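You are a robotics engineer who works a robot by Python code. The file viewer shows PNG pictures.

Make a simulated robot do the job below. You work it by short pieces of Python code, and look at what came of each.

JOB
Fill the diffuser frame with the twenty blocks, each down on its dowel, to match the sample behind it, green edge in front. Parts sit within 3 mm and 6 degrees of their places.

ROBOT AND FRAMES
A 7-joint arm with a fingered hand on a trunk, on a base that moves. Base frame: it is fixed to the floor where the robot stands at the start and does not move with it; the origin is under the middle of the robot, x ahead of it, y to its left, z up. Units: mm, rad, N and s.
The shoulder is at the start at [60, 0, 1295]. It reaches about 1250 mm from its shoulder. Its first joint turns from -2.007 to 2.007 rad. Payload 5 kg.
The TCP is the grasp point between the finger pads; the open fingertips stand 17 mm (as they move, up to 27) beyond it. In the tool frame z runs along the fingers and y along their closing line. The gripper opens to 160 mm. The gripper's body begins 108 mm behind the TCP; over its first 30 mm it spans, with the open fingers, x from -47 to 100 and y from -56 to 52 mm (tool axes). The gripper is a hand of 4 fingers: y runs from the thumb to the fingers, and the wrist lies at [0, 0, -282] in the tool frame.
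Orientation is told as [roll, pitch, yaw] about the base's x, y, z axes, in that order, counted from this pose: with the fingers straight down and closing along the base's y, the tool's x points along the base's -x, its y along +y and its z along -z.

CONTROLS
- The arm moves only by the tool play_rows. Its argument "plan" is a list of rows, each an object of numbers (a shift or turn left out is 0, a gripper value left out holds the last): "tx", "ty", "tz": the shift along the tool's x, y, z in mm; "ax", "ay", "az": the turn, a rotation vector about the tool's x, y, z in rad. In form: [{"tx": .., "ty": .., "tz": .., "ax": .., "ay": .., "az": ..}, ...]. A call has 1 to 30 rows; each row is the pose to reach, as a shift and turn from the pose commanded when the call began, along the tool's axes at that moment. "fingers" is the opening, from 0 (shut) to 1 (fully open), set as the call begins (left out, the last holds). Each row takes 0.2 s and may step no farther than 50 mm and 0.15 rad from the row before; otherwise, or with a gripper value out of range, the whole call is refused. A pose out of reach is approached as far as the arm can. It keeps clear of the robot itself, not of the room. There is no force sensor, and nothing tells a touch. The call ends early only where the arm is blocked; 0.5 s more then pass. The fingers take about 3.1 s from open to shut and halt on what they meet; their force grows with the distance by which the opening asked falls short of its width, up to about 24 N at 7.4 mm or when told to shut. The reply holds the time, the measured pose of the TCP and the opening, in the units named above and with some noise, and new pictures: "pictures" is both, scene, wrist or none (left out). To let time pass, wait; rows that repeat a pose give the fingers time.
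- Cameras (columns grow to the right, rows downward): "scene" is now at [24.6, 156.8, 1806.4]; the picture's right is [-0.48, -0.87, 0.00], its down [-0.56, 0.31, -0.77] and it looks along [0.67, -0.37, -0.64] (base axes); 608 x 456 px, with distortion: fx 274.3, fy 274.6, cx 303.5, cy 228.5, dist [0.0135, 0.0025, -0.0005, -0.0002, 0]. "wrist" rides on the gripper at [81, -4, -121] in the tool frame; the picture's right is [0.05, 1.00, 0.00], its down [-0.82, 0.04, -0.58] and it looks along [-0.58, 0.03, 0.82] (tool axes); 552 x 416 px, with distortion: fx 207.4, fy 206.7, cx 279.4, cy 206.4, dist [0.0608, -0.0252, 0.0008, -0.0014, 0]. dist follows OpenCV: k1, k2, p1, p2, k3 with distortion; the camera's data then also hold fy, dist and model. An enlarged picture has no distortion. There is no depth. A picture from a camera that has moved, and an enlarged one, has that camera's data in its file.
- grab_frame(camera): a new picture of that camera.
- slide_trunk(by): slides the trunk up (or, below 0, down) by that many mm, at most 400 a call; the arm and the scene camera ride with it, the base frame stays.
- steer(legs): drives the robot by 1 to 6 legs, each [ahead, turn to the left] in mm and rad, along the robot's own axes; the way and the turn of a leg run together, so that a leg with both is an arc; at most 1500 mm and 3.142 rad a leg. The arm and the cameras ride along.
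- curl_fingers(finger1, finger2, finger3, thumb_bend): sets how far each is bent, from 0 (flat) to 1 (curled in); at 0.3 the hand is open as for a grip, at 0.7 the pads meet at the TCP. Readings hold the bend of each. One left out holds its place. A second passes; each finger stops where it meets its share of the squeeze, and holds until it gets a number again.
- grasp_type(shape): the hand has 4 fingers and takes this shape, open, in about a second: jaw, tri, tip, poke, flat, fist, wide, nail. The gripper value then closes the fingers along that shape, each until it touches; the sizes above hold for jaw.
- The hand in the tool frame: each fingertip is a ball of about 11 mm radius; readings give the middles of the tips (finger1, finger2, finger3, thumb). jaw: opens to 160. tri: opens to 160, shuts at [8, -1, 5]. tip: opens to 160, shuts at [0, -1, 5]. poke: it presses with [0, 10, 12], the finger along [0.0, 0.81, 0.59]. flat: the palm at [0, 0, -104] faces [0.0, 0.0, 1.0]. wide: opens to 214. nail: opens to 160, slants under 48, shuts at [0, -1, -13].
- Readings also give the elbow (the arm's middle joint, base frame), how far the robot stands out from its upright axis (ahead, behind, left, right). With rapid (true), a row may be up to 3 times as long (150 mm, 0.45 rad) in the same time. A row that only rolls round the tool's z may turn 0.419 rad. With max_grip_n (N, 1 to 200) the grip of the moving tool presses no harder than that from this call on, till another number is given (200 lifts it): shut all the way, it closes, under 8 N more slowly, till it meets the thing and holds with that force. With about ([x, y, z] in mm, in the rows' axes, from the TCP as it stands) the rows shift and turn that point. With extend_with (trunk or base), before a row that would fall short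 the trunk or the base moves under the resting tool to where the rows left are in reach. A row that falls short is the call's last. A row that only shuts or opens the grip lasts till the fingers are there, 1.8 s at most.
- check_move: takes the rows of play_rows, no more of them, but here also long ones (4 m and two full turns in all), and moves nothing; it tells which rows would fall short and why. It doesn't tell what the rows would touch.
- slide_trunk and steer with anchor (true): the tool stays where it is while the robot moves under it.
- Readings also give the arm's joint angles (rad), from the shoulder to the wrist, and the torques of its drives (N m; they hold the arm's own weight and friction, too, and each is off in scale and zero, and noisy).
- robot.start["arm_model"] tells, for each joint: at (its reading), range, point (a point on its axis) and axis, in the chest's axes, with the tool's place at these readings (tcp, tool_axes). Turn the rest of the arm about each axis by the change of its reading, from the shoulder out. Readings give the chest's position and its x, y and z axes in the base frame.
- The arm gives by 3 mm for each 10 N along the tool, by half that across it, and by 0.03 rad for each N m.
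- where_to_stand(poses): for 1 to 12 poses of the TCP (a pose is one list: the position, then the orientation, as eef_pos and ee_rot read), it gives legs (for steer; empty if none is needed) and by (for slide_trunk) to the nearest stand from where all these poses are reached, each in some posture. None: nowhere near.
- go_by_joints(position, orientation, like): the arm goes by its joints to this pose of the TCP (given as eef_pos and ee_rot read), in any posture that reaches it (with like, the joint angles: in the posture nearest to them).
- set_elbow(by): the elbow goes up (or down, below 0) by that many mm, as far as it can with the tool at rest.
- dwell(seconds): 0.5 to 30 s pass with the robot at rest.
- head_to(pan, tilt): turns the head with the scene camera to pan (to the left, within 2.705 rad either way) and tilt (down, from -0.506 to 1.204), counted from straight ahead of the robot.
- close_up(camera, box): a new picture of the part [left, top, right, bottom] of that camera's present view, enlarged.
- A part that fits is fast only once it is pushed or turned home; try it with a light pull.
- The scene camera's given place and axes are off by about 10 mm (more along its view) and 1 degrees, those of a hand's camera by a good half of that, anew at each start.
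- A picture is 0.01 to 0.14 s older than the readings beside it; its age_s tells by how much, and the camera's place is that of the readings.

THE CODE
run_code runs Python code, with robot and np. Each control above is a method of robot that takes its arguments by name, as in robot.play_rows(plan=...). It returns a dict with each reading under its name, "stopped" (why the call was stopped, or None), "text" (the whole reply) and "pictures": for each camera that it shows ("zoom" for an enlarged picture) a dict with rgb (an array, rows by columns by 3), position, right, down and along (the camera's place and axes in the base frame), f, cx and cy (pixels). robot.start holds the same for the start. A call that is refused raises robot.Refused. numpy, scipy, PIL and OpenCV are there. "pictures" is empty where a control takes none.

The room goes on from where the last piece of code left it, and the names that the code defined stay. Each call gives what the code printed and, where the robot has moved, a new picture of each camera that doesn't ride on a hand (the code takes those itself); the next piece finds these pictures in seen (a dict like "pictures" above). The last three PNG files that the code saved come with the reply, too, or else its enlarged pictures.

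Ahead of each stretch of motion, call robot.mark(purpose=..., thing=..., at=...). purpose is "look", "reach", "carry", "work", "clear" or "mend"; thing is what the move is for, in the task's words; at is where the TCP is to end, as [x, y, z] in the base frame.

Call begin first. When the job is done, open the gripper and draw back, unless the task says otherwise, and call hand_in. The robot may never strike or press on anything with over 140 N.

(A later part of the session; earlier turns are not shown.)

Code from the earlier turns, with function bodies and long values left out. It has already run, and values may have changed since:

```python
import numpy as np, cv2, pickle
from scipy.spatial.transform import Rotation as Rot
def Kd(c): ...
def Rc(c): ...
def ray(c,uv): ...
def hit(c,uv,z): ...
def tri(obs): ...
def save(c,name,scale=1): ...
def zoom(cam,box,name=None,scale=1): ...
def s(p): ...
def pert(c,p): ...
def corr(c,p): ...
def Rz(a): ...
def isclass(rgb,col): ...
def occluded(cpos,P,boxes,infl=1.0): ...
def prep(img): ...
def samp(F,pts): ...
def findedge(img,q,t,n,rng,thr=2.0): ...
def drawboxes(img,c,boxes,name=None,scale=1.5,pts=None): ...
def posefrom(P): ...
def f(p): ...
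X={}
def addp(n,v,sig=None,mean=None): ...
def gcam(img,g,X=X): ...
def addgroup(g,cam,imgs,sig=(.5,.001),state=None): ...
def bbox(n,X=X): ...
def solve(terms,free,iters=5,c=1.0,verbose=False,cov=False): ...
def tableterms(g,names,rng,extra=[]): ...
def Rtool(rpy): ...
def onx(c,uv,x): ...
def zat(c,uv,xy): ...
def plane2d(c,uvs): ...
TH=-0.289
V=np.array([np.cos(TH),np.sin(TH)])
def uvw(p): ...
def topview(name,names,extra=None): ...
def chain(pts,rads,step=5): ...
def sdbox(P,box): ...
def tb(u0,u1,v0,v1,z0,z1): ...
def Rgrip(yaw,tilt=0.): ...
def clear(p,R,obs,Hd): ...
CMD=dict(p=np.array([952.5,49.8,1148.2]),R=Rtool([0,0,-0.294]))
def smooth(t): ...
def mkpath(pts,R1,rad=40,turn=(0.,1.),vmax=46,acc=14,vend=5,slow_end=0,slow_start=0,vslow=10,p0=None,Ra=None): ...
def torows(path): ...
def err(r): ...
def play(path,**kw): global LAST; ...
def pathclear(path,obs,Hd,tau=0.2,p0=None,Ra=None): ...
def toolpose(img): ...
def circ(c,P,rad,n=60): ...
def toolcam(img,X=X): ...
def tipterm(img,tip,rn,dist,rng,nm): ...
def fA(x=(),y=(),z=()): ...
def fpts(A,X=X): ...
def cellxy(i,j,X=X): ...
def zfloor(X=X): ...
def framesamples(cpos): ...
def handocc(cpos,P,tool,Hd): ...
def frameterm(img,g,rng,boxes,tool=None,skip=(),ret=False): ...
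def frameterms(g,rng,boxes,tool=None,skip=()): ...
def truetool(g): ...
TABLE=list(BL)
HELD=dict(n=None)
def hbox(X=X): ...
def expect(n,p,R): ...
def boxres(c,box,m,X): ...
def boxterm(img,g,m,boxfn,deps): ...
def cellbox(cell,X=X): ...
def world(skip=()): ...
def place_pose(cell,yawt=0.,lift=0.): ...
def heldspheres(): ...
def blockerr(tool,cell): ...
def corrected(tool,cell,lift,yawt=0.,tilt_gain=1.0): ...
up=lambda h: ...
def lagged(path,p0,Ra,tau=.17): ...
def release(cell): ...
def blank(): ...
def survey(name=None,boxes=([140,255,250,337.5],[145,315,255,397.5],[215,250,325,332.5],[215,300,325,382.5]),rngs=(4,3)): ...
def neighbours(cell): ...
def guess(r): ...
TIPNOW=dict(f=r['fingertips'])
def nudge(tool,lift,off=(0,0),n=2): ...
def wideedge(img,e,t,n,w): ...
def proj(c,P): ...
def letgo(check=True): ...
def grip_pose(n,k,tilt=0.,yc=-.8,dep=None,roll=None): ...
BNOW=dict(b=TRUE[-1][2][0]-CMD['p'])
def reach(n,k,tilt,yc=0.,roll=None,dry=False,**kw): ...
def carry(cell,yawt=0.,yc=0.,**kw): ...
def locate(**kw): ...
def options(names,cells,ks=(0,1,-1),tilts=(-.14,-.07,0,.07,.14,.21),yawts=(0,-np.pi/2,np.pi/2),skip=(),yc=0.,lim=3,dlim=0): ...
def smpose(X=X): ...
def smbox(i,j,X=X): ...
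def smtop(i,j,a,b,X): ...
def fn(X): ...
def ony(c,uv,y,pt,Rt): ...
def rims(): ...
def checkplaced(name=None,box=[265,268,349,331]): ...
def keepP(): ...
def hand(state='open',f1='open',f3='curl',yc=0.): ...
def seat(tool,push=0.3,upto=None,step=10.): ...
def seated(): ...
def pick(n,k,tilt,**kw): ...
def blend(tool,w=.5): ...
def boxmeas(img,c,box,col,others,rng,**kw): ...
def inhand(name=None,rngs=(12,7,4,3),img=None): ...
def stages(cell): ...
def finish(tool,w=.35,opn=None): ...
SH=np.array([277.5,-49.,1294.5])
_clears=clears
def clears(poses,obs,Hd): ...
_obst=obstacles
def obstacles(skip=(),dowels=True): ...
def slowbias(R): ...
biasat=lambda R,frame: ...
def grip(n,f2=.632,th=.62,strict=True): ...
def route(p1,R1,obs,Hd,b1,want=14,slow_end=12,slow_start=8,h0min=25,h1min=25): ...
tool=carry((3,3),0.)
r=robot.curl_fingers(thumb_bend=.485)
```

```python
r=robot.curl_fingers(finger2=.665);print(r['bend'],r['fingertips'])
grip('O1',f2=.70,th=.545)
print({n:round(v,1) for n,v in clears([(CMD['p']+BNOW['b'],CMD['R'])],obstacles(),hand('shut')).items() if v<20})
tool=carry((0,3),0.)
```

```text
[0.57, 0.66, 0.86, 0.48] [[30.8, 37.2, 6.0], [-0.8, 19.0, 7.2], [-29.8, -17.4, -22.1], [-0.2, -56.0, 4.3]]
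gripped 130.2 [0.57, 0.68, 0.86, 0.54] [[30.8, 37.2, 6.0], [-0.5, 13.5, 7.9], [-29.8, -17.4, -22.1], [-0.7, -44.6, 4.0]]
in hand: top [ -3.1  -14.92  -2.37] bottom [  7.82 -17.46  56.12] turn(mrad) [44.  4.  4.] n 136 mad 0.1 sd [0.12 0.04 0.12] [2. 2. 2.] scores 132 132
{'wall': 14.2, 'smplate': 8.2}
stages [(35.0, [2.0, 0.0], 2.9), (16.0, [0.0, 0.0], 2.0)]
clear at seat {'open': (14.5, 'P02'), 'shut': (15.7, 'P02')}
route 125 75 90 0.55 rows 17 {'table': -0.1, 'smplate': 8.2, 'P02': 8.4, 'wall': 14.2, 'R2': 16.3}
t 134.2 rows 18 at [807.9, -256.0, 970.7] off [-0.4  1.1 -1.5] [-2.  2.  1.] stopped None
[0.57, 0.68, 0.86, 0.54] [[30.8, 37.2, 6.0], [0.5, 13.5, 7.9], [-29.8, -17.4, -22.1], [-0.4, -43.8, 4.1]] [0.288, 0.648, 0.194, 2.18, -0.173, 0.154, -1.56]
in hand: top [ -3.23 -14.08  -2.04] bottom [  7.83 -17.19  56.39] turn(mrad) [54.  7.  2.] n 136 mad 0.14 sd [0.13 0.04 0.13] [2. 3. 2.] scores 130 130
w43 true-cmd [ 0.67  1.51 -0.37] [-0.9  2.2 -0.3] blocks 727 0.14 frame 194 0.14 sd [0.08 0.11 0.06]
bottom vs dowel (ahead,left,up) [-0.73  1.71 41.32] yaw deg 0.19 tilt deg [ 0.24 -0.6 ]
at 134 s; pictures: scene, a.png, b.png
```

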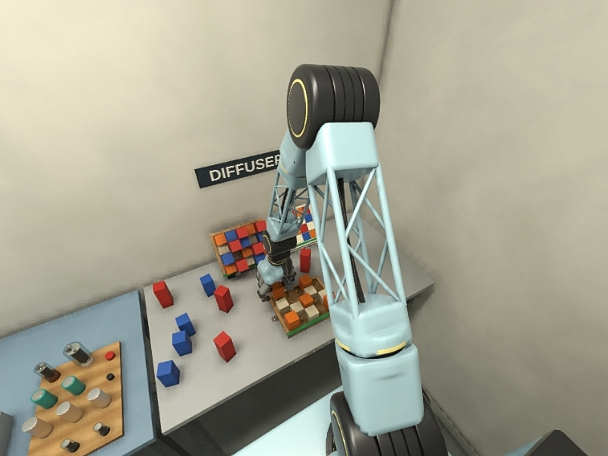

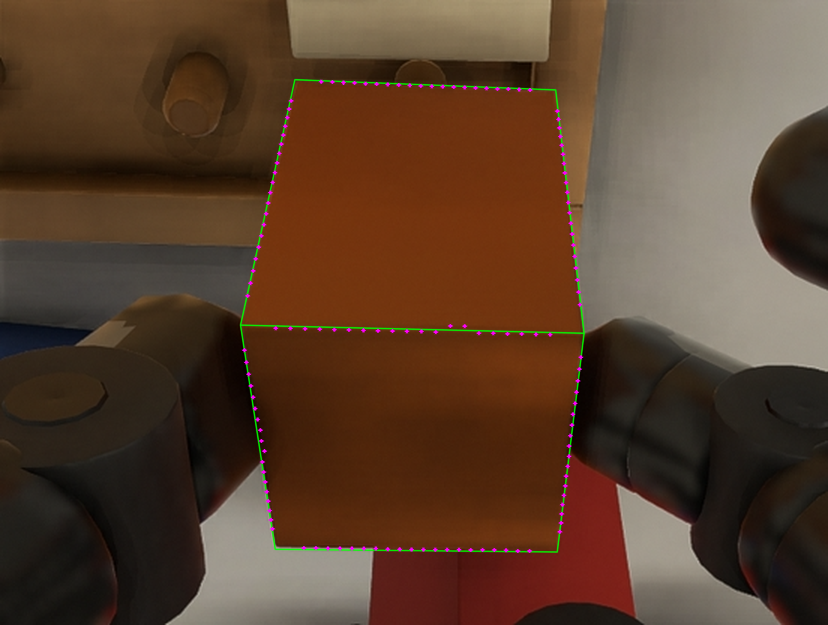

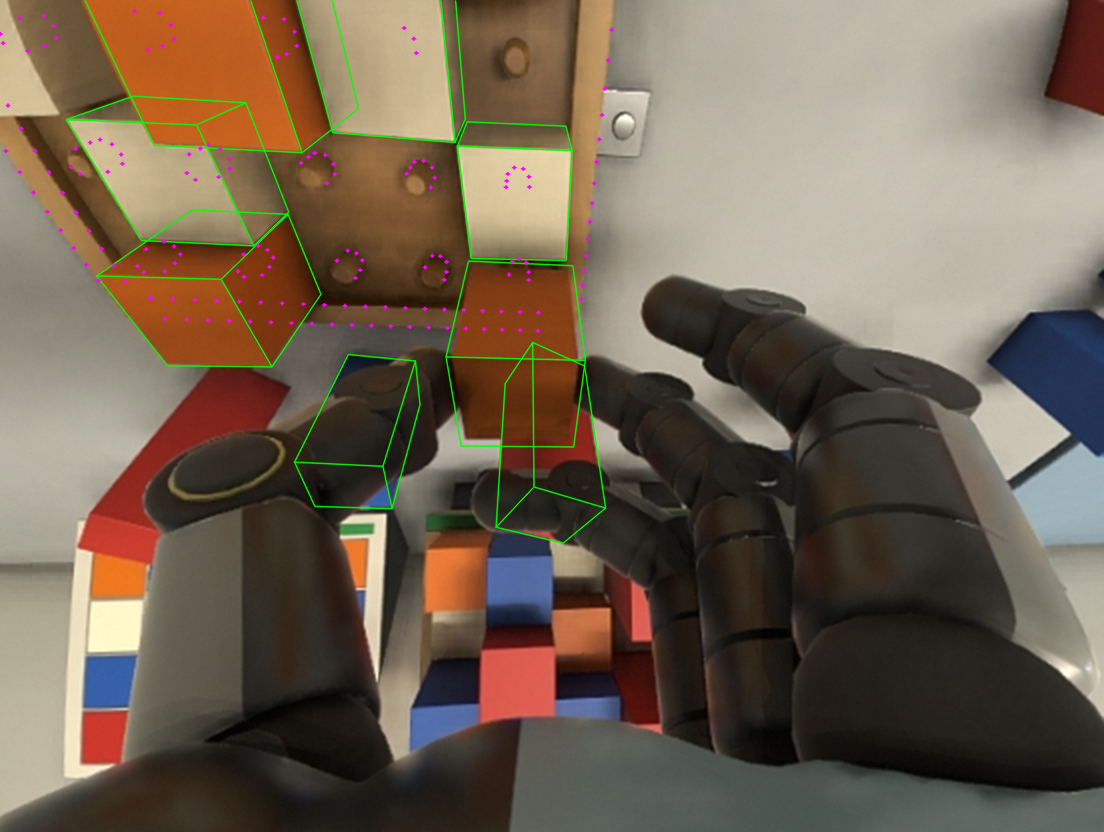

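```python
OPEN=dict(finger2=.565,thumb_bend=.52)
finish(tool,.5)
OPEN=dict(finger2=.565,thumb_bend=.565)
BC=[(1,3),(2,2),(4,2),(0,1),(3,0)]
TIPNOW['f']=[[30.8,37.2,6.0],[0.3,28.9,8.1],[-29.8,-17.4,-22.1],[-0.1,-29.2,4.3]]
for c_ in BC: print(c_,[(a,b.round(1).tolist(),round(m,1)) for a,b,m in stages(c_)])
options(['B1','B2','B3','B4','B5'],BC,ks=(0,1,-1),tilts=(0,.07,.14,.21),lim=6,dlim=1,yawts=(0,-np.pi/2))
```

```text
bias measured [ 0.7  1.5 -0.4] used [ 1.7  0.4 -0.2]
bottom vs dowel (ahead,left,up) [ 0.66  0.99 41.5 ] yaw deg 0.2 tilt deg [ 0.19 -0.65]
t 135.8 rows 7 at [807.2, -258.3, 929.2] off [-0.3 -1.1 -1. ] [-5.  1.  3.] stopped None
[0.57, 0.68, 0.86, 0.54] [[30.8, 37.2, 6.0], [0.5, 13.5, 7.9], [-29.8, -17.4, -22.1], [-0.4, -43.8, 4.1]] [0.237, 0.728, 0.14, 2.164, -0.19, 0.077, -1.539]
in hand: top [ -3.24 -13.99  -2.28] bottom [  8.54 -16.95  56.02] turn(mrad) [51. 19.  2.] n 90 mad 0.17 sd [0.13 0.04 0.16] [5. 5. 3.] scores 89 89
w44 true-cmd [ 2.25 -0.15  0.03] [-2.5  2.1  3. ] blocks 629 0.18 frame 157 0.24 sd [0.07 0.15 0.05]
bottom vs dowel (ahead,left,up) [-0.1  -0.29  0.19] yaw deg 0.26 tilt deg [ 0.74 -0.02]
released 137.1 [0.57, 0.57, 0.86, 0.51] [[30.8, 37.2, 6.0], [0.9, 36.4, 5.9], [-29.8, -17.4, -22.1], [-0.5, -50.0, 4.1]]
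in hand: top [ -2.37 -14.01  -3.31] bottom [  9.23 -17.15  55.02] turn(mrad) [55. 16.  5.] n 92 mad 0.16 sd [0.13 0.04 0.15] [5. 5. 3.] scores 95 95
w45 true-cmd [ 3.   -0.26 -0.91] [-2.9  0.3  3.6] blocks 712 0.17 frame 154 0.22 sd [0.07 0.14 0.05]
bottom vs dowel (ahead,left,up) [-0.09 -0.43  0.1 ] yaw deg 0.07 tilt deg [0.45 0.16]
{'P11': [0.33, 0.29, -0.0, -0.09], 'P41': [0.02, 0.19, 0.0, 0.0], 'P32': [-0.19, 0.39, -0.0, -0.11], 'P02': [-0.33, 0.37, 0.03, 0.0], 'P20': [-0.07, 0.15, 0.01, 0.0], 'P00': [-0.13, 0.18, -0.0, 0.0], 'P21': [0.2, 0.28, 0.02, -0.04], 'P40': [0.16, -0.1, -0.01, 0.0], 'P33': [-0.15, 0.01, 0.01, -0.07], 'P03': [0.08, -0.35, 0.0, 0.07]}
(1, 3) [(60.0, [0.0, -2.0], 2.6), (35.0, [1.0, -0.9], 1.9), (16.0, [0.0, 0.0], 2.0)]
(2, 2) [(60.0, [2.0, 2.0], 2.6), (35.0, [2.0, 2.0], 2.7), (16.0, [0.0, 0.0], 2.0)]
(4, 2) [(60.0, [-1.0, -1.1], 1.9), (35.0, [2.0, -1.8], 3.0), (16.0, [0.0, 0.0], 2.0)]
(0, 1) [(60.0, [1.8, 0.0], 2.9), (35.0, [-1.4, 1.8], 1.5), (16.0, [0.0, 0.0], 2.0)]
(3, 0) [(60.0, [-2.0, 2.0], 2.8), (35.0, [-1.6, -1.1], 2.1), (16.0, [0.0, 0.0], 2.0)]
B1 k 1 yaw   98 tilt 0.00 11.9 R2 | 13@0:6 13@-90:5 22@0:14 22@-90:7 42@0:16 42@-90:8 01@0:15 01@-90:7 30@0:7 30@-90:8
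B1 k 1 yaw   98 tilt 0.07 11.2 sm12 | 13@0:6 13@-90:3 22@0:13 22@-90:7 42@0:16 42@-90:6 01@0:13 01@-90:7 30@0:7 30@-90:6
B1 k -1 yaw  -82 tilt 0.00 18.7 R2 | 13@0:6 13@-90:5 22@0:14 22@-90:7 42@0:16 42@-90:8 01@0:15 01@-90:7 30@0:7 30@-90:8
B1 k -1 yaw  -82 tilt 0.07 20.1 R2 | 13@0:6 13@-90:3 22@0:13 22@-90:7 42@0:16 42@-90:6 01@0:13 01@-90:7 30@0:7 30@-90:6
B1 k -1 yaw  -82 tilt 0.14 21.4 R2 | 13@0:6 13@-90:1 22@0:11 22@-90:7 42@0:16 42@-90:4 01@0:12 01@-90:7 30@0:7 30@-90:4
B1 k -1 yaw  -82 tilt 0.21 22.6 R2 | 13@0:5 22@0:10 22@-90:7 42@0:16 42@-90:2 01@0:10 01@-90:7 30@0:7 30@-90:2
B3 k 0 yaw   -9 tilt 0.00 10.5 B2 | 13@0:6 13@-90:5 22@0:14 22@-90:7 42@0:16 42@-90:8 01@0:15 01@-90:7 30@0:7 30@-90:8
B3 k 0 yaw   -9 tilt 0.07 13.1 B2 | 13@0:6 13@-90:3 22@0:13 22@-90:7 42@0:16 42@-90:6 01@0:13 01@-90:7 30@0:7 30@-90:6
B3 k 0 yaw   -9 tilt 0.14 15.7 B2 | 13@0:6 13@-90:1 22@0:11 22@-90:7 42@0:16 42@-90:4 01@0:12 01@-90:7 30@0:7 30@-90:4
B3 k 0 yaw   -9 tilt 0.21 18.2 B2 | 13@0:5 22@0:10 22@-90:7 42@0:16 42@-90:2 01@0:10 01@-90:7 30@0:7 30@-90:2
B4 k 0 yaw  -14 tilt 0.00 19.1 valves | 13@0:6 13@-90:5 22@0:14 22@-90:7 42@0:16 42@-90:8 01@0:15 01@-90:7 30@0:7 30@-90:8
B4 k 0 yaw  -14 tilt 0.07 18.0 valves | 13@0:6 13@-90:3 22@0:13 22@-90:7 42@0:16 42@-90:6 01@0:13 01@-90:7 30@0:7 30@-90:6
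B4 k 0 yaw  -14 tilt 0.14 17.0 valves | 13@0:6 13@-90:1 22@0:11 22@-90:7 42@0:16 42@-90:4 01@0:12 01@-90:7 30@0:7 30@-90:4
B4 k 0 yaw  -14 tilt 0.21 16.0 valves | 13@0:5 22@0:10 22@-90:7 42@0:16 42@-90:2 01@0:10 01@-90:7 30@0:7 30@-90:2
B4 k 1 yaw   76 tilt 0.00 15.1 B3 | 13@0:6 13@-90:5 22@0:14 22@-90:7 42@0:16 42@-90:8 01@0:15 01@-90:7 30@0:7 30@-90:8
B4 k 1 yaw   76 tilt 0.07 14.3 B3 | 13@0:6 13@-90:3 22@0:13 22@-90:7 42@0:16 42@-90:6 01@0:13 01@-90:7 30@0:7 30@-90:6
B4 k 1 yaw   76 tilt 0.14 13.6 B3 | 13@0:6 13@-90:1 22@0:11 22@-90:7 42@0:16 42@-90:4 01@0:12 01@-90:7 30@0:7 30@-90:4
B4 k 1 yaw   76 tilt 0.21 12.9 B3 | 13@0:5 22@0:10 22@-90:7 42@0:16 42@-90:2 01@0:10 01@-90:7 30@0:7 30@-90:2
B4 k -1 yaw -104 tilt 0.00 13.8 B3 | 13@0:6 13@-90:5 22@0:14 22@-90:7 42@0:16 42@-90:8 01@0:15 01@-90:7 30@0:7 30@-90:8
B4 k -1 yaw -104 tilt 0.07 14.5 B3 | 13@0:6 13@-90:3 22@0:13 22@-90:7 42@0:16 42@-90:6 01@0:13 01@-90:7 30@0:7 30@-90:6
B4 k -1 yaw -104 tilt 0.14 15.2 B3 | 13@0:6 13@-90:1 22@0:11 22@-90:7 42@0:16 42@-90:4 01@0:12 01@-90:7 30@0:7 30@-90:4
B4 k -1 yaw -104 tilt 0.21 15.9 B3 | 13@0:5 22@0:10 22@-90:7 42@0:16 42@-90:2 01@0:10 01@-90:7 30@0:7 30@-90:2
B5 k 1 yaw   84 tilt 0.00 16.3 card | 13@0:6 13@-90:5 22@0:14 22@-90:7 42@0:16 42@-90:8 01@0:15 01@-90:7 30@0:7 30@-90:8
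B5 k 1 yaw   84 tilt 0.07 15.6 P33 | 13@0:6 13@-90:3 22@0:13 22@-90:7 42@0:16 42@-90:6 01@0:13 01@-90:7 30@0:7 30@-90:6
B5 k 1 yaw   84 tilt 0.14 14.3 P33 | 13@0:6 13@-90:1 22@0:11 22@-90:7 42@0:16 42@-90:4 01@0:12 01@-90:7 30@0:7 30@-90:4
B5 k 1 yaw   84 tilt 0.21 12.8 P33 | 13@0:5 22@0:10 22@-90:7 42@0:16 42@-90:2 01@0:10 01@-90:7 30@0:7 30@-90:2
B5 k -1 yaw  -96 tilt 0.00 10.0 sm40 | 13@0:6 13@-90:5 22@0:14 22@-90:7 42@0:16 42@-90:8 01@0:15 01@-90:7 30@0:7 30@-90:8
B5 k -1 yaw  -96 tilt 0.07 8.3 sm40 | 13@0:6 13@-90:3 22@0:13 22@-90:7 42@0:16 42@-90:6 01@0:13 01@-90:7 30@0:7 30@-90:6
B5 k -1 yaw  -96 tilt 0.14 6.5 sm40 | 13@0:6 13@-90:1 22@0:11 22@-90:7 42@0:16 42@-90:4 01@0:12 01@-90:7 30@0:7 30@-90:4
at 137 s; pictures: scene, b.png, a.png
```

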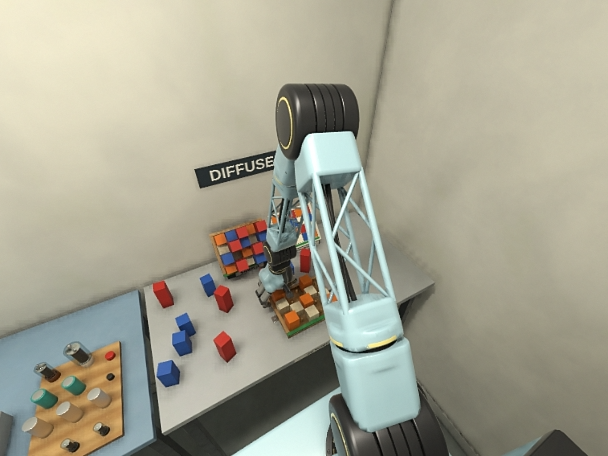

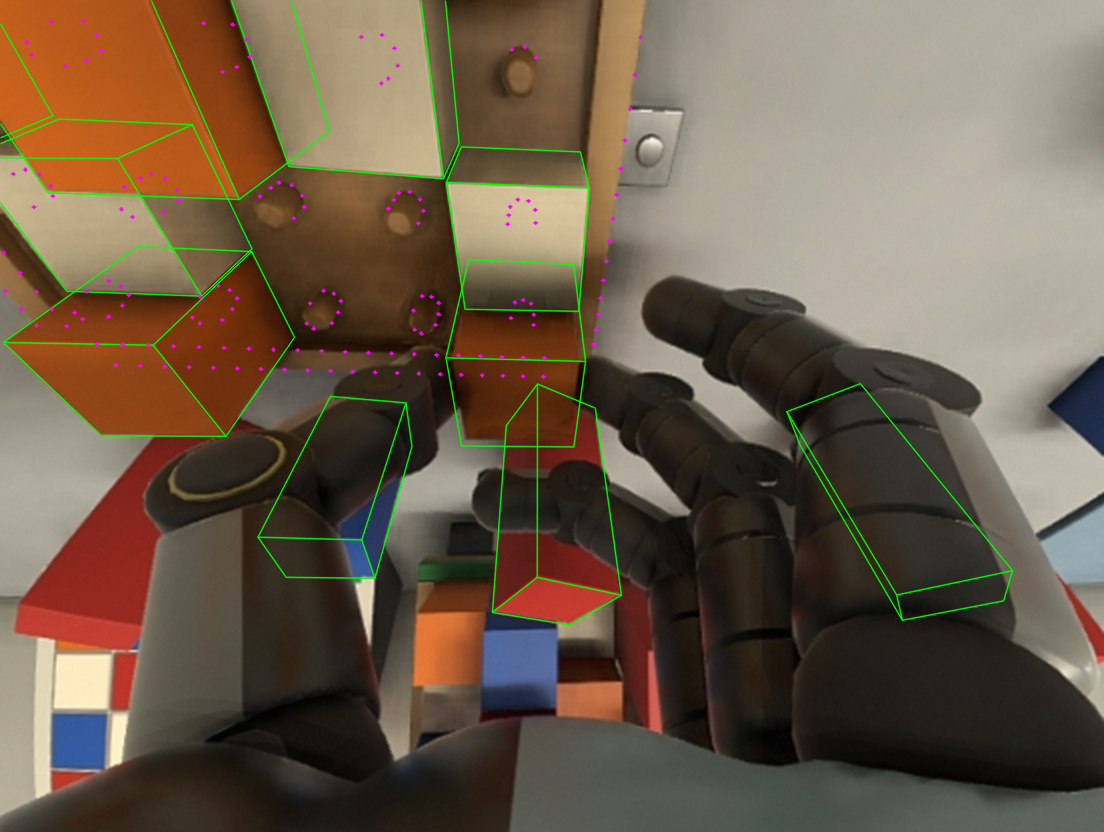

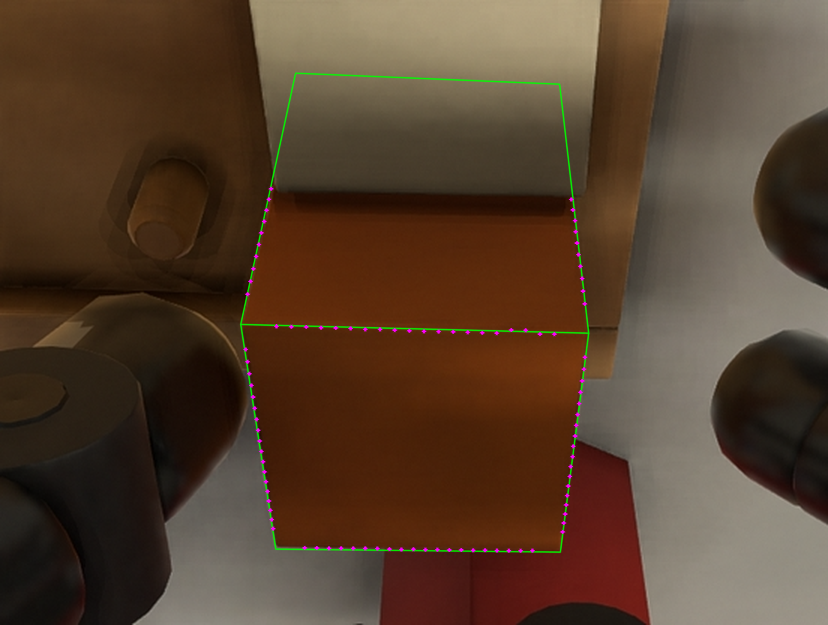

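```python
def slowbias(R):
    f=abs(np.sin(np.arctan2(-R[1,0],-R[0,0])-TH));return f*np.array([3.1,-.8,0])+(1-f)*np.array([2.3,-.5,-.1])
def descend(tool,w=.4,tight=2.2,release=True):
    cell=HELD['cell']
    while True:
        assert HELD['ok'] and HELD['loc'],'look first'
        e,_=blockerr(tool,cell);nxt=[L for L,off,m in stages(cell)[:-1] if m<tight and e[2]>L+5.5]
        if not nxt: break
        h0=X['hb'].copy();tool=seat(blend(tool,w),upto=nxt[0]+3.5);w=.8
        assert abs(HELD['e'][0][2]-nxt[0]-3.5)<2.5 and abs(X['hb'][2]-h0[2])<1.2,'caught on something?'
    tool=seat(blend(tool,w),push=.3)
    if not seated(): print('NOT SEATED')
    elif release: letgo();keepP()
    return tool
survey()
reach('B4',0,.07,yc=-3.5);assert HELD['ok'] and np.abs(HELD['d']).max()<3.5 and HELD['d'][2]<1.6
grip('B4',f2=.649,th=.603)
tool=carry((2,2),0.)
```

```text
s20 [-0.1  0.1 -0.1] {'R1': '85/0.1', 'B1': '58/0.1', 'R2': '189/0.1', 'B2': '63/0.1', 'B3': '92/0.1', 'B4': '93/0.1', 'R3': '184/0.1', 'R4': '0', 'B5': '5/0.1', 'R5': '60/0.2'}
route 45 35 -30 0.55 rows 16 {'P03': -1.9, 'self': 8.6, 'valves': 14.6, 'P02': 16.8, 'B3': 16.9}
t 140.7 rows 16 at [831.7, 157.0, 944.2] off [-0.8 -2.  -1.2] [-3. -4.  2.] stopped None
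[0.57, 0.56, 0.86, 0.51] [[30.8, 37.2, 6.0], [-0.1, 38.2, 7.3], [-29.8, -17.4, -22.1], [0.6, -49.4, 4.3]] [-0.792, 0.738, -0.143, 2.035, 0.155, 0.318, -0.784]
want top [-0.4 -4.  -1. ]
in hand: top [-1.51 -1.9  -1.18] bottom [ 4.75 -3.43 83.19] turn(mrad) [-2.  4. -0.] n 136 mad 0.14 sd [0.14 0.03 0.14] [1. 2. 3.] scores 58 135
bias [-0.4 -0.8 -1.2]
gripped 142.0 [0.57, 0.63, 0.86, 0.6] [[30.8, 37.2, 6.0], [0.7, 23.8, 7.1], [-29.8, -17.4, -22.1], [0.1, -34.6, 5.4]]
in hand: top [-1.74 -4.65 -0.36] bottom [ 4.6  -5.71 84.02] turn(mrad) [-7.  5.  1.] n 135 mad 0.12 sd [0.14 0.04 0.15] [1. 2. 3.] scores 128 128
stages [(60.0, [2.0, 2.0], 2.6), (35.0, [2.0, 2.0], 2.7), (16.0, [0.0, 0.0], 2.0)]
clear at seat {'open': (15.7, 'P21'), 'shut': (15.7, 'P21')}
route 105 15 -60 0.55 rows 18 {'table': -0.6, 'P21': 8.4, 'P33': 8.8, 'valves': 16.4, 'B3': 16.9}
t 146.3 rows 19 at [742.7, -331.5, 1022.7] off [-2.3  1.  -1.3] [-3.  5. -1.] stopped None
[0.57, 0.63, 0.86, 0.61] [[30.8, 37.2, 6.0], [-0.3, 24.7, 7.1], [-29.8, -17.4, -22.1], [0.7, -33.9, 5.3]] [0.312, 0.536, 0.042, 2.166, 0.075, 0.38, -1.925]
in hand: top [-1.87 -3.53 -0.14] bottom [ 4.59 -4.4  84.23] turn(mrad) [-10.   6.   1.] n 133 mad 0.16 sd [0.13 0.04 0.15] [1. 2. 3.] scores 127 127
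w46 true-cmd [ 0.1   0.9  -0.59] [-3.3  4.7 -0.1] blocks 892 0.14 frame 246 0.17 sd [0.11 0.19 0.09]
bottom vs dowel (ahead,left,up) [-0.79  4.21 66.33] yaw deg 0.11 tilt deg [ 0.29 -1.13]
at 146 s; pictures: scene, a.png, b.png
```

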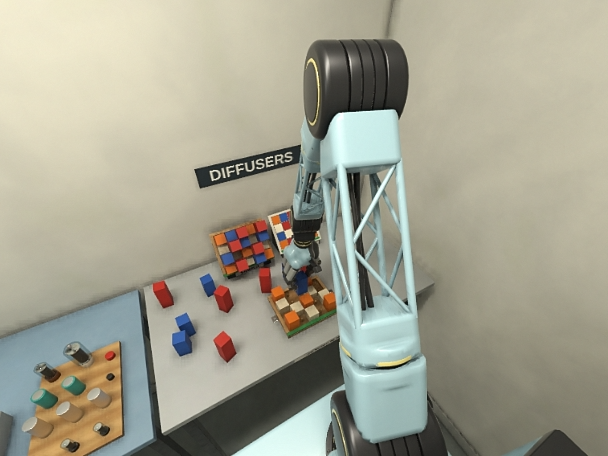

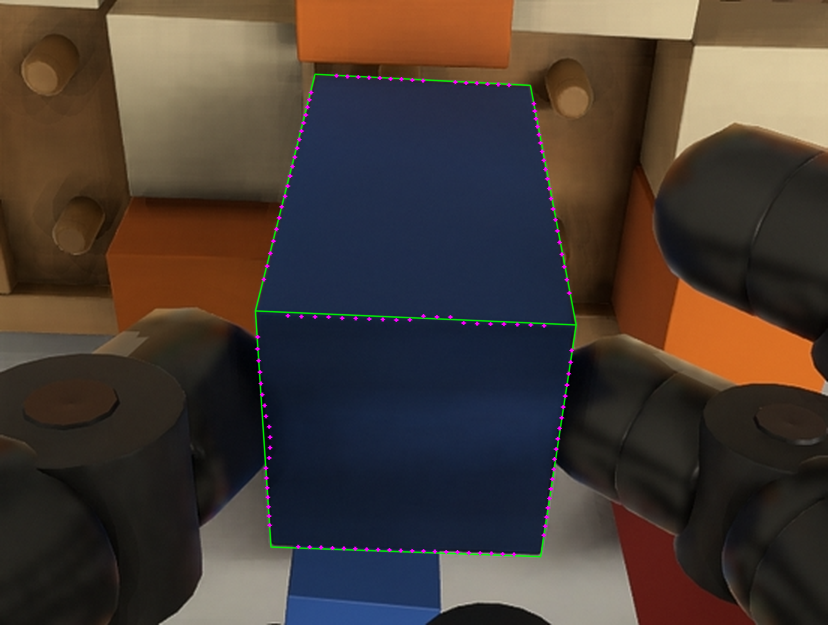

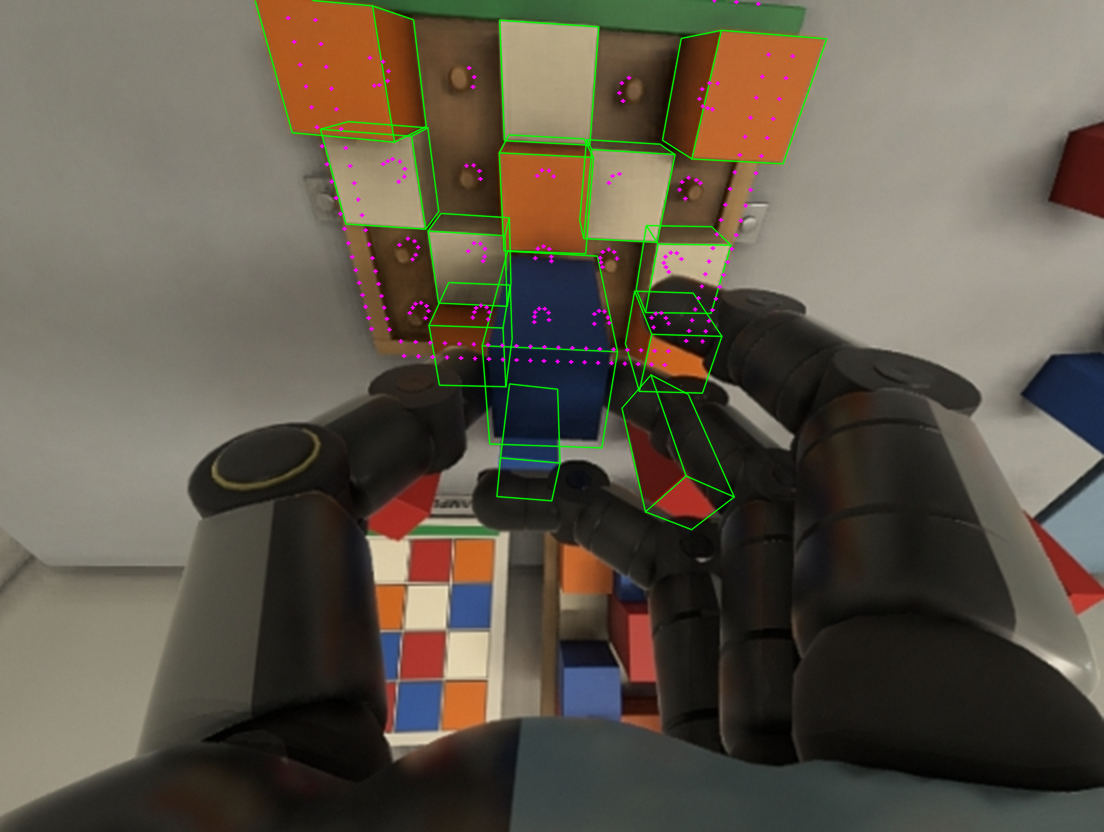

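```python
def grip(n,f2=.632,th=.62,strict=True):
    r=robot.curl_fingers(finger2=f2,thumb_bend=th);print('gripped',r['t'],r['bend'],r['fingertips']);TIPNOW['f']=r['fingertips']
    guess(r);inhand('a.png',rngs=(20,12,7,4,3));f=r['fingertips']
    assert (HELD['ok'] or not strict) and 52<f[1][1]-f[3][1]<61.5,'check the grip'
    if n in TABLE: TABLE.remove(n)
    X['hb'][1]+=1.1;X['hb'][3]+=.004
tool=descend(tool,.45)
```

```text
bottom vs dowel (ahead,left,up) [-0.79  4.21 66.33] yaw deg 0.11 tilt deg [ 0.29 -1.13]
bias measured [ 0.1  0.9 -0.6] used [ 1.3  0.1 -0.3]
bottom vs dowel (ahead,left,up) [ 0.76  4.03 66.59] yaw deg 0.11 tilt deg [ 0.18 -1.27]
t 148.7 rows 10 at [743.5, -334.8, 957.0] off [ 0.1 -0.6 -0. ] [ 3. -1.  2.] stopped None
[0.57, 0.63, 0.86, 0.61] [[30.8, 37.2, 6.0], [-0.3, 24.7, 7.1], [-29.8, -17.4, -22.1], [0.7, -33.9, 5.3]] [0.307, 0.663, 0.038, 2.161, 0.052, 0.246, -1.908]
in hand: top [-1.97 -3.53 -0.14] bottom [ 6.06 -5.01 84.08] turn(mrad) [-2. 25.  1.] n 87 mad 0.16 sd [0.15 0.05 0.18] [6. 6. 3.] scores 82 82
w47 true-cmd [2.44 0.31 0.06] [ 1.9 -1.8  2.3] blocks 806 0.14 frame 179 0.28 sd [0.15 0.14 0.06]
bottom vs dowel (ahead,left,up) [-0.2   0.25  0.08] yaw deg 0.11 tilt deg [0.91 0.17]
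released 149.7 [0.57, 0.56, 0.86, 0.56] [[30.8, 37.2, 6.0], [0.3, 38.4, 5.8], [-29.8, -17.4, -22.1], [0.8, -41.7, 4.4]]
in hand: top [-0.94 -3.65 -0.37] bottom [ 6.32 -4.78 83.93] turn(mrad) [-6. 16.  1.] n 85 mad 0.1 sd [0.15 0.04 0.18] [7. 6. 3.] scores 84 84
w48 true-cmd [ 2.58  0.16 -0.25] [ 2.7 -2.5  2.4] blocks 903 0.13 frame 172 0.31 sd [0.14 0.14 0.06]
bottom vs dowel (ahead,left,up) [-0.25  0.46 -0.09] yaw deg 0.09 tilt deg [ 0.36 -0.13]
{'P11': [0.24, 0.17, -0.0, -0.01], 'P41': [0.07, 0.3, -0.0, -0.14], 'P32': [-0.23, 0.32, -0.0, -0.11], 'P02': [-0.24, 0.27, 0.02, 0.0], 'P20': [-0.15, 0.21, 0.01, -0.17], 'P00': [-0.21, 0.24, -0.0, 0.03], 'P21': [0.21, 0.23, 0.01, -0.07], 'P40': [0.23, -0.21, -0.01, -0.01], 'P33': [-0.12, 0.07, 0.01, -0.1], 'P03': [0.05, -0.25, 0.0, 0.0], 'P22': [0.24, 0.2, 0.0, -0.11]}
at 150 s; pictures: scene, b.png, a.png
```

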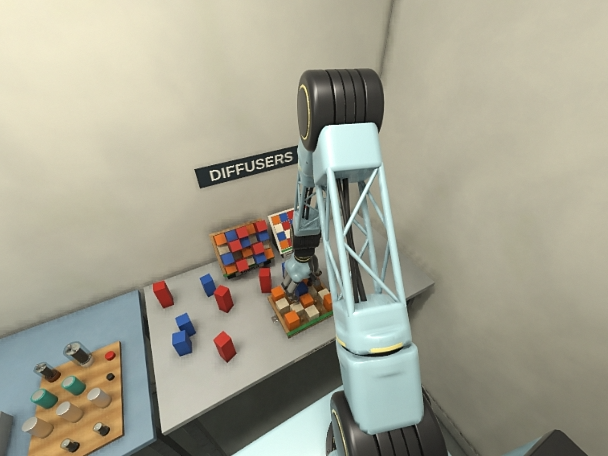

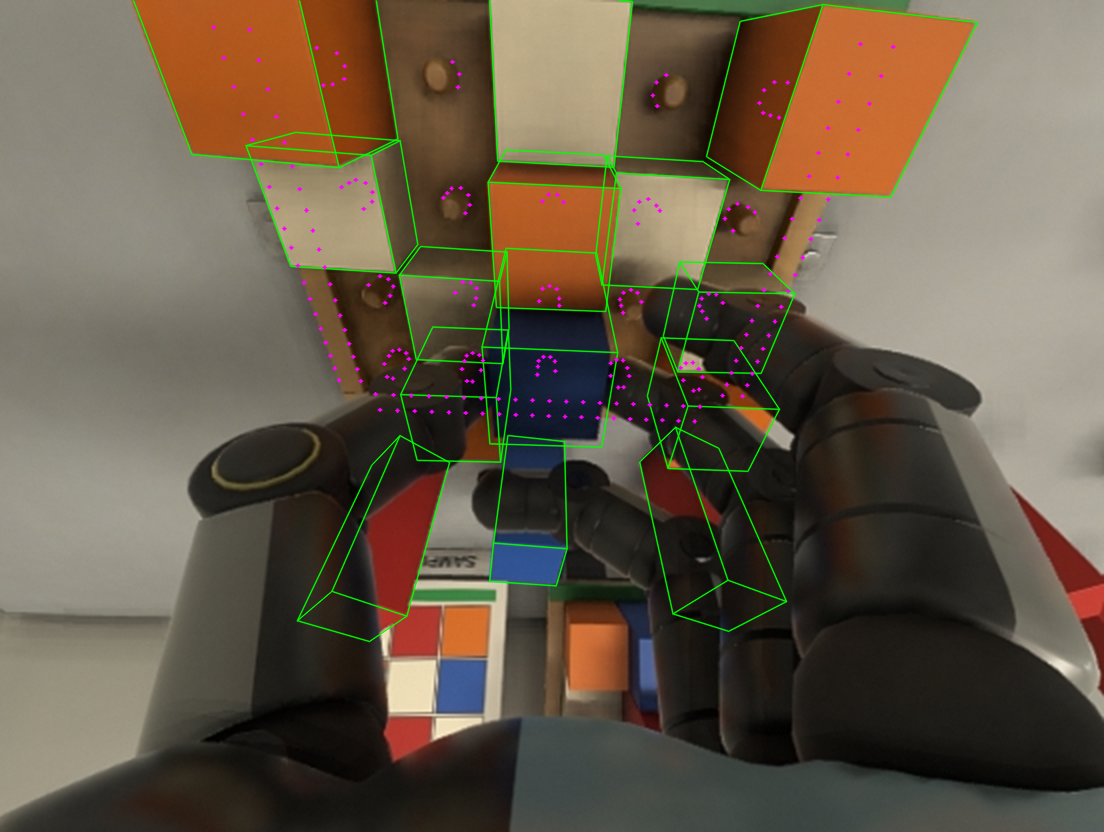

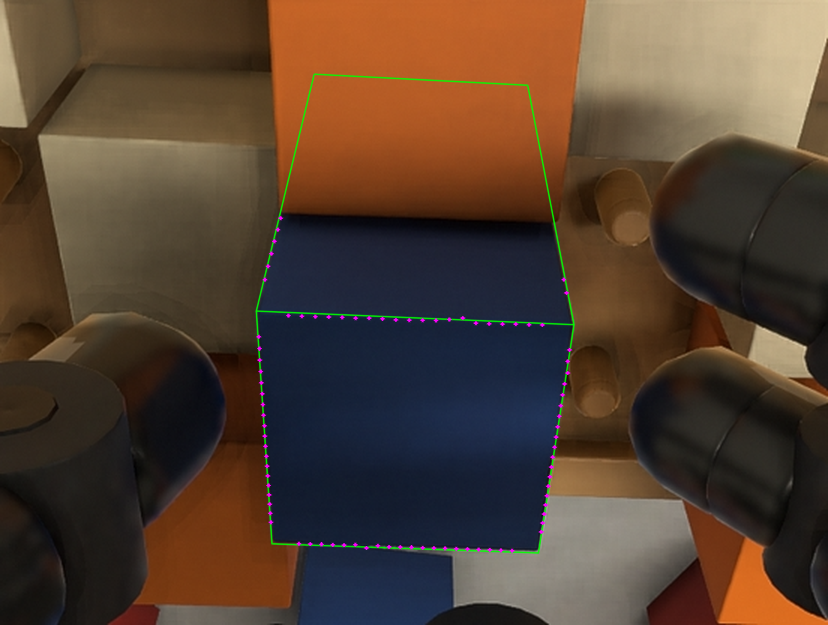

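```python
survey()
pick('B3',0,.07)
tool=carry((1,3),0.)
tool=descend(tool,.4)
```

```text
s21 [-0.1  0.1 -0.2] {'R1': '85/0.1', 'B1': '57/0.1', 'R2': '188/0.1', 'B2': '63/0.1', 'B3': '91/0.1', 'R3': '184/0.1', 'R4': '67/0.1', 'B5': '11/0.1', 'R5': '0'}
route 25 45 0 0.55 rows 16 {'P22': 4.9, 'self': 7.2, 'B2': 13.1, 'P21': 16.1, 'P33': 17.8}
t 153.4 rows 16 at [891.8, 80.1, 943.6] off [-0.4 -0.9 -1.7] [-4.  1. -2.] stopped None
[0.57, 0.56, 0.86, 0.56] [[30.8, 37.2, 6.0], [0.3, 38.4, 5.8], [-29.8, -17.4, -22.1], [0.1, -41.0, 3.8]] [-0.654, 0.777, -0.176, 1.941, 0.244, 0.377, -1.105]
want top [-0.4 -0.5 -1. ]
in hand: top [-0.85  1.03 -1.1 ] bottom [ 5.21 -0.22 83.29] turn(mrad) [-5.  2. -4.] n 133 mad 0.13 sd [0.14 0.03 0.14] [1. 2. 3.] scores 132 132
bias [ 0.5 -0.7 -1.1]
gripped 154.6 [0.57, 0.61, 0.86, 0.62] [[30.8, 37.2, 6.0], [1.0, 27.9, 7.1], [-29.8, -17.4, -22.1], [-0.1, -29.8, 3.9]]
in hand: top [-0.88 -0.41 -0.85] bottom [ 5.23 -2.38 83.52] turn(mrad) [ 3.  2. -3.] n 134 mad 0.15 sd [0.15 0.04 0.15] [1. 2. 3.] scores 129 128
stages [(85.0, [1.1, 1.0], 1.9), (60.0, [0.0, -2.0], 2.7), (35.0, [1.1, -1.0], 2.0), (16.0, [0.0, 0.0], 2.0)]
clear at seat {'open': (6.8, 'P22'), 'shut': (6.6, 'P22')}
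route 35 15 0 0.55 rows 14 {'table': 0.2, 'P22': 9.1, 'B2': 13.9, 'P03': 30.5, 'R4': 35.0}
t 158.1 rows 15 at [795.1, -311.4, 1046.4] off [ 0.6 -1.7 -2. ] [-2.  5. -1.] stopped None
[0.57, 0.61, 0.86, 0.62] [[30.8, 37.2, 6.0], [0.0, 28.7, 7.5], [-29.8, -17.4, -22.1], [0.2, -29.2, 4.2]] [0.134, 0.534, -0.068, 2.077, 0.155, 0.473, -1.904]
in hand: top [-0.94  1.05 -0.98] bottom [ 5.14 -3.07 83.31] turn(mrad) [29.  2. -2.] n 135 mad 0.13 sd [0.15 0.04 0.15] [2. 2. 3.] scores 124 123
w49 true-cmd [ 2.36 -0.38 -1.37] [-3.1  5.7  0.7] blocks 948 0.12 frame 184 0.2 sd [0.13 0.18 0.1 ]
bottom vs dowel (ahead,left,up) [ 0.85 -0.71 90.89] yaw deg -0.08 tilt deg [0.24 1.49]
bottom vs dowel (ahead,left,up) [ 0.85 -0.71 90.89] yaw deg -0.08 tilt deg [0.24 1.49]
bias measured [ 2.4 -0.4 -1.4] used [ 2.3 -0.5 -0.6]
bottom vs dowel (ahead,left,up) [ 1.06 -0.56 91.65] yaw deg -0.1 tilt deg [0.08 1.33]
t 158.8 rows 2 at [795.1, -309.6, 1044.4] off [ 0.8  0.5 -0.9] [-1.  1. -0.] stopped None
[0.57, 0.61, 0.86, 0.62] [[30.8, 37.2, 6.0], [0.0, 28.7, 7.5], [-29.8, -17.4, -22.1], [0.2, -29.2, 4.2]] [0.176, 0.538, -0.035, 2.079, 0.182, 0.471, -1.941]
in hand: top [-0.96  1.08 -0.97] bottom [ 5.13 -3.09 83.32] turn(mrad) [29.  2. -2.] n 135 mad 0.11 sd [0.15 0.04 0.15] [2. 2. 3.] scores 127 127
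w50 true-cmd [ 1.97  0.87 -0.39] [-0.9  1.8 -0.6] blocks 941 0.11 frame 184 0.2 sd [0.12 0.18 0.1 ]
bottom vs dowel (ahead,left,up) [ 0.45  2.19 88.71] yaw deg -0.07 tilt deg [-0.02  0.01]
bottom vs dowel (ahead,left,up) [ 0.45  2.19 88.71] yaw deg -0.07 tilt deg [-0.02  0.01]
bias measured [ 2.   0.9 -0.4] used [ 2.   0.6 -0.3]
bottom vs dowel (ahead,left,up) [ 0.62  1.97 88.77] yaw deg -0.06 tilt deg [-0.03 -0.01]
t 160.6 rows 8 at [792.7, -312.5, 994.2] off [-1.3  0.6 -0.8] [ 0. -1. -2.] stopped None
[0.57, 0.61, 0.86, 0.62] [[30.8, 37.2, 6.0], [0.0, 28.7, 7.5], [-29.8, -17.4, -22.1], [0.2, -29.2, 4.2]] [0.202, 0.627, -0.009, 2.077, 0.185, 0.382, -1.955]
in hand: top [-1.13  1.11 -0.95] bottom [ 5.74 -3.17 83.28] turn(mrad) [31. 11. -3.] n 108 mad 0.15 sd [0.15 0.04 0.16] [2. 5. 3.] scores 106 105
w51 true-cmd [ 1.75  1.   -0.23] [ 0.1  1.7 -1.8] blocks 883 0.12 frame 141 0.17 sd [0.09 0.14 0.08]
bottom vs dowel (ahead,left,up) [ 0.09 -0.73 38.6 ] yaw deg 0.03 tilt deg [0.56 0.04]
bottom vs dowel (ahead,left,up) [ 0.09 -0.73 38.6 ] yaw deg 0.03 tilt deg [0.56 0.04]
bias measured [ 1.8  1.  -0.2] used [ 1.9  0.7 -0.2]
bottom vs dowel (ahead,left,up) [ 0.31 -0.98 38.63] yaw deg 0.05 tilt deg [0.54 0.03]
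t 162.1 rows 6 at [792.4, -312.5, 956.6] off [-0.8 -0.6  0.5] [ 2. -2. -1.] stopped None
[0.57, 0.6, 0.86, 0.62] [[30.8, 37.2, 6.0], [0.0, 28.7, 7.5], [-29.8, -17.4, -22.1], [0.2, -29.2, 4.2]] [0.232, 0.695, 0.024, 2.082, 0.188, 0.298, -1.969]
in hand: top [-0.92  1.19 -1.25] bottom [ 5.84 -3.11 82.98] turn(mrad) [31. 10. -3.] n 94 mad 0.14 sd [0.14 0.04 0.17] [4. 5. 3.] scores 91 91
w52 true-cmd [ 1.16  0.72 -0.12] [ 2.3 -1.5 -0.1] blocks 718 0.1 frame 105 0.23 sd [0.11 0.14 0.06]
bottom vs dowel (ahead,left,up) [-0.63  0.12  0.07] yaw deg 0.04 tilt deg [-0.19 -0.16]
released 163.1 [0.57, 0.56, 0.86, 0.55] [[30.8, 37.2, 6.0], [-0.1, 38.6, 5.9], [-29.8, -17.4, -22.1], [0.1, -41.8, 3.9]]
in hand: top [-1.95  1.22 -0.7 ] bottom [ 5.74 -3.16 83.45] turn(mrad) [32. 21. -3.] n 97 mad 0.11 sd [0.14 0.04 0.15] [3. 5. 3.] scores 99 98
w53 true-cmd [1.   0.65 0.22] [ 1.9 -2.1 -0.4] blocks 820 0.11 frame 101 0.23 sd [0.11 0.14 0.07]
bottom vs dowel (ahead,left,up) [-0.57 -0.03 -0.05] yaw deg 0.07 tilt deg [ 0.4  -0.09]
{'P11': [0.35, 0.23, -0.0, -0.37], 'P41': [0.04, 0.24, -0.0, -0.06], 'P32': [-0.22, 0.24, 0.0, -0.11], 'P02': [-0.28, 0.25, 0.02, -0.0], 'P20': [-0.11, 0.15, 0.01, 0.0], 'P00': [-0.15, 0.2, -0.0, 0.03], 'P21': [0.2, 0.11, 0.01, -0.13], 'P40': [0.15, -0.14, -0.01, 0.0], 'P33': [-0.14, 0.0, 0.01, 0.01], 'P03': [0.04, -0.17, 0.0, 0.0], 'P22': [0.25, 0.14, 0.0, 0.04], 'P13': [-0.11, -0.11, 0.0, -0.14]}
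at 163 s; pictures: scene, b.png, a.png
```

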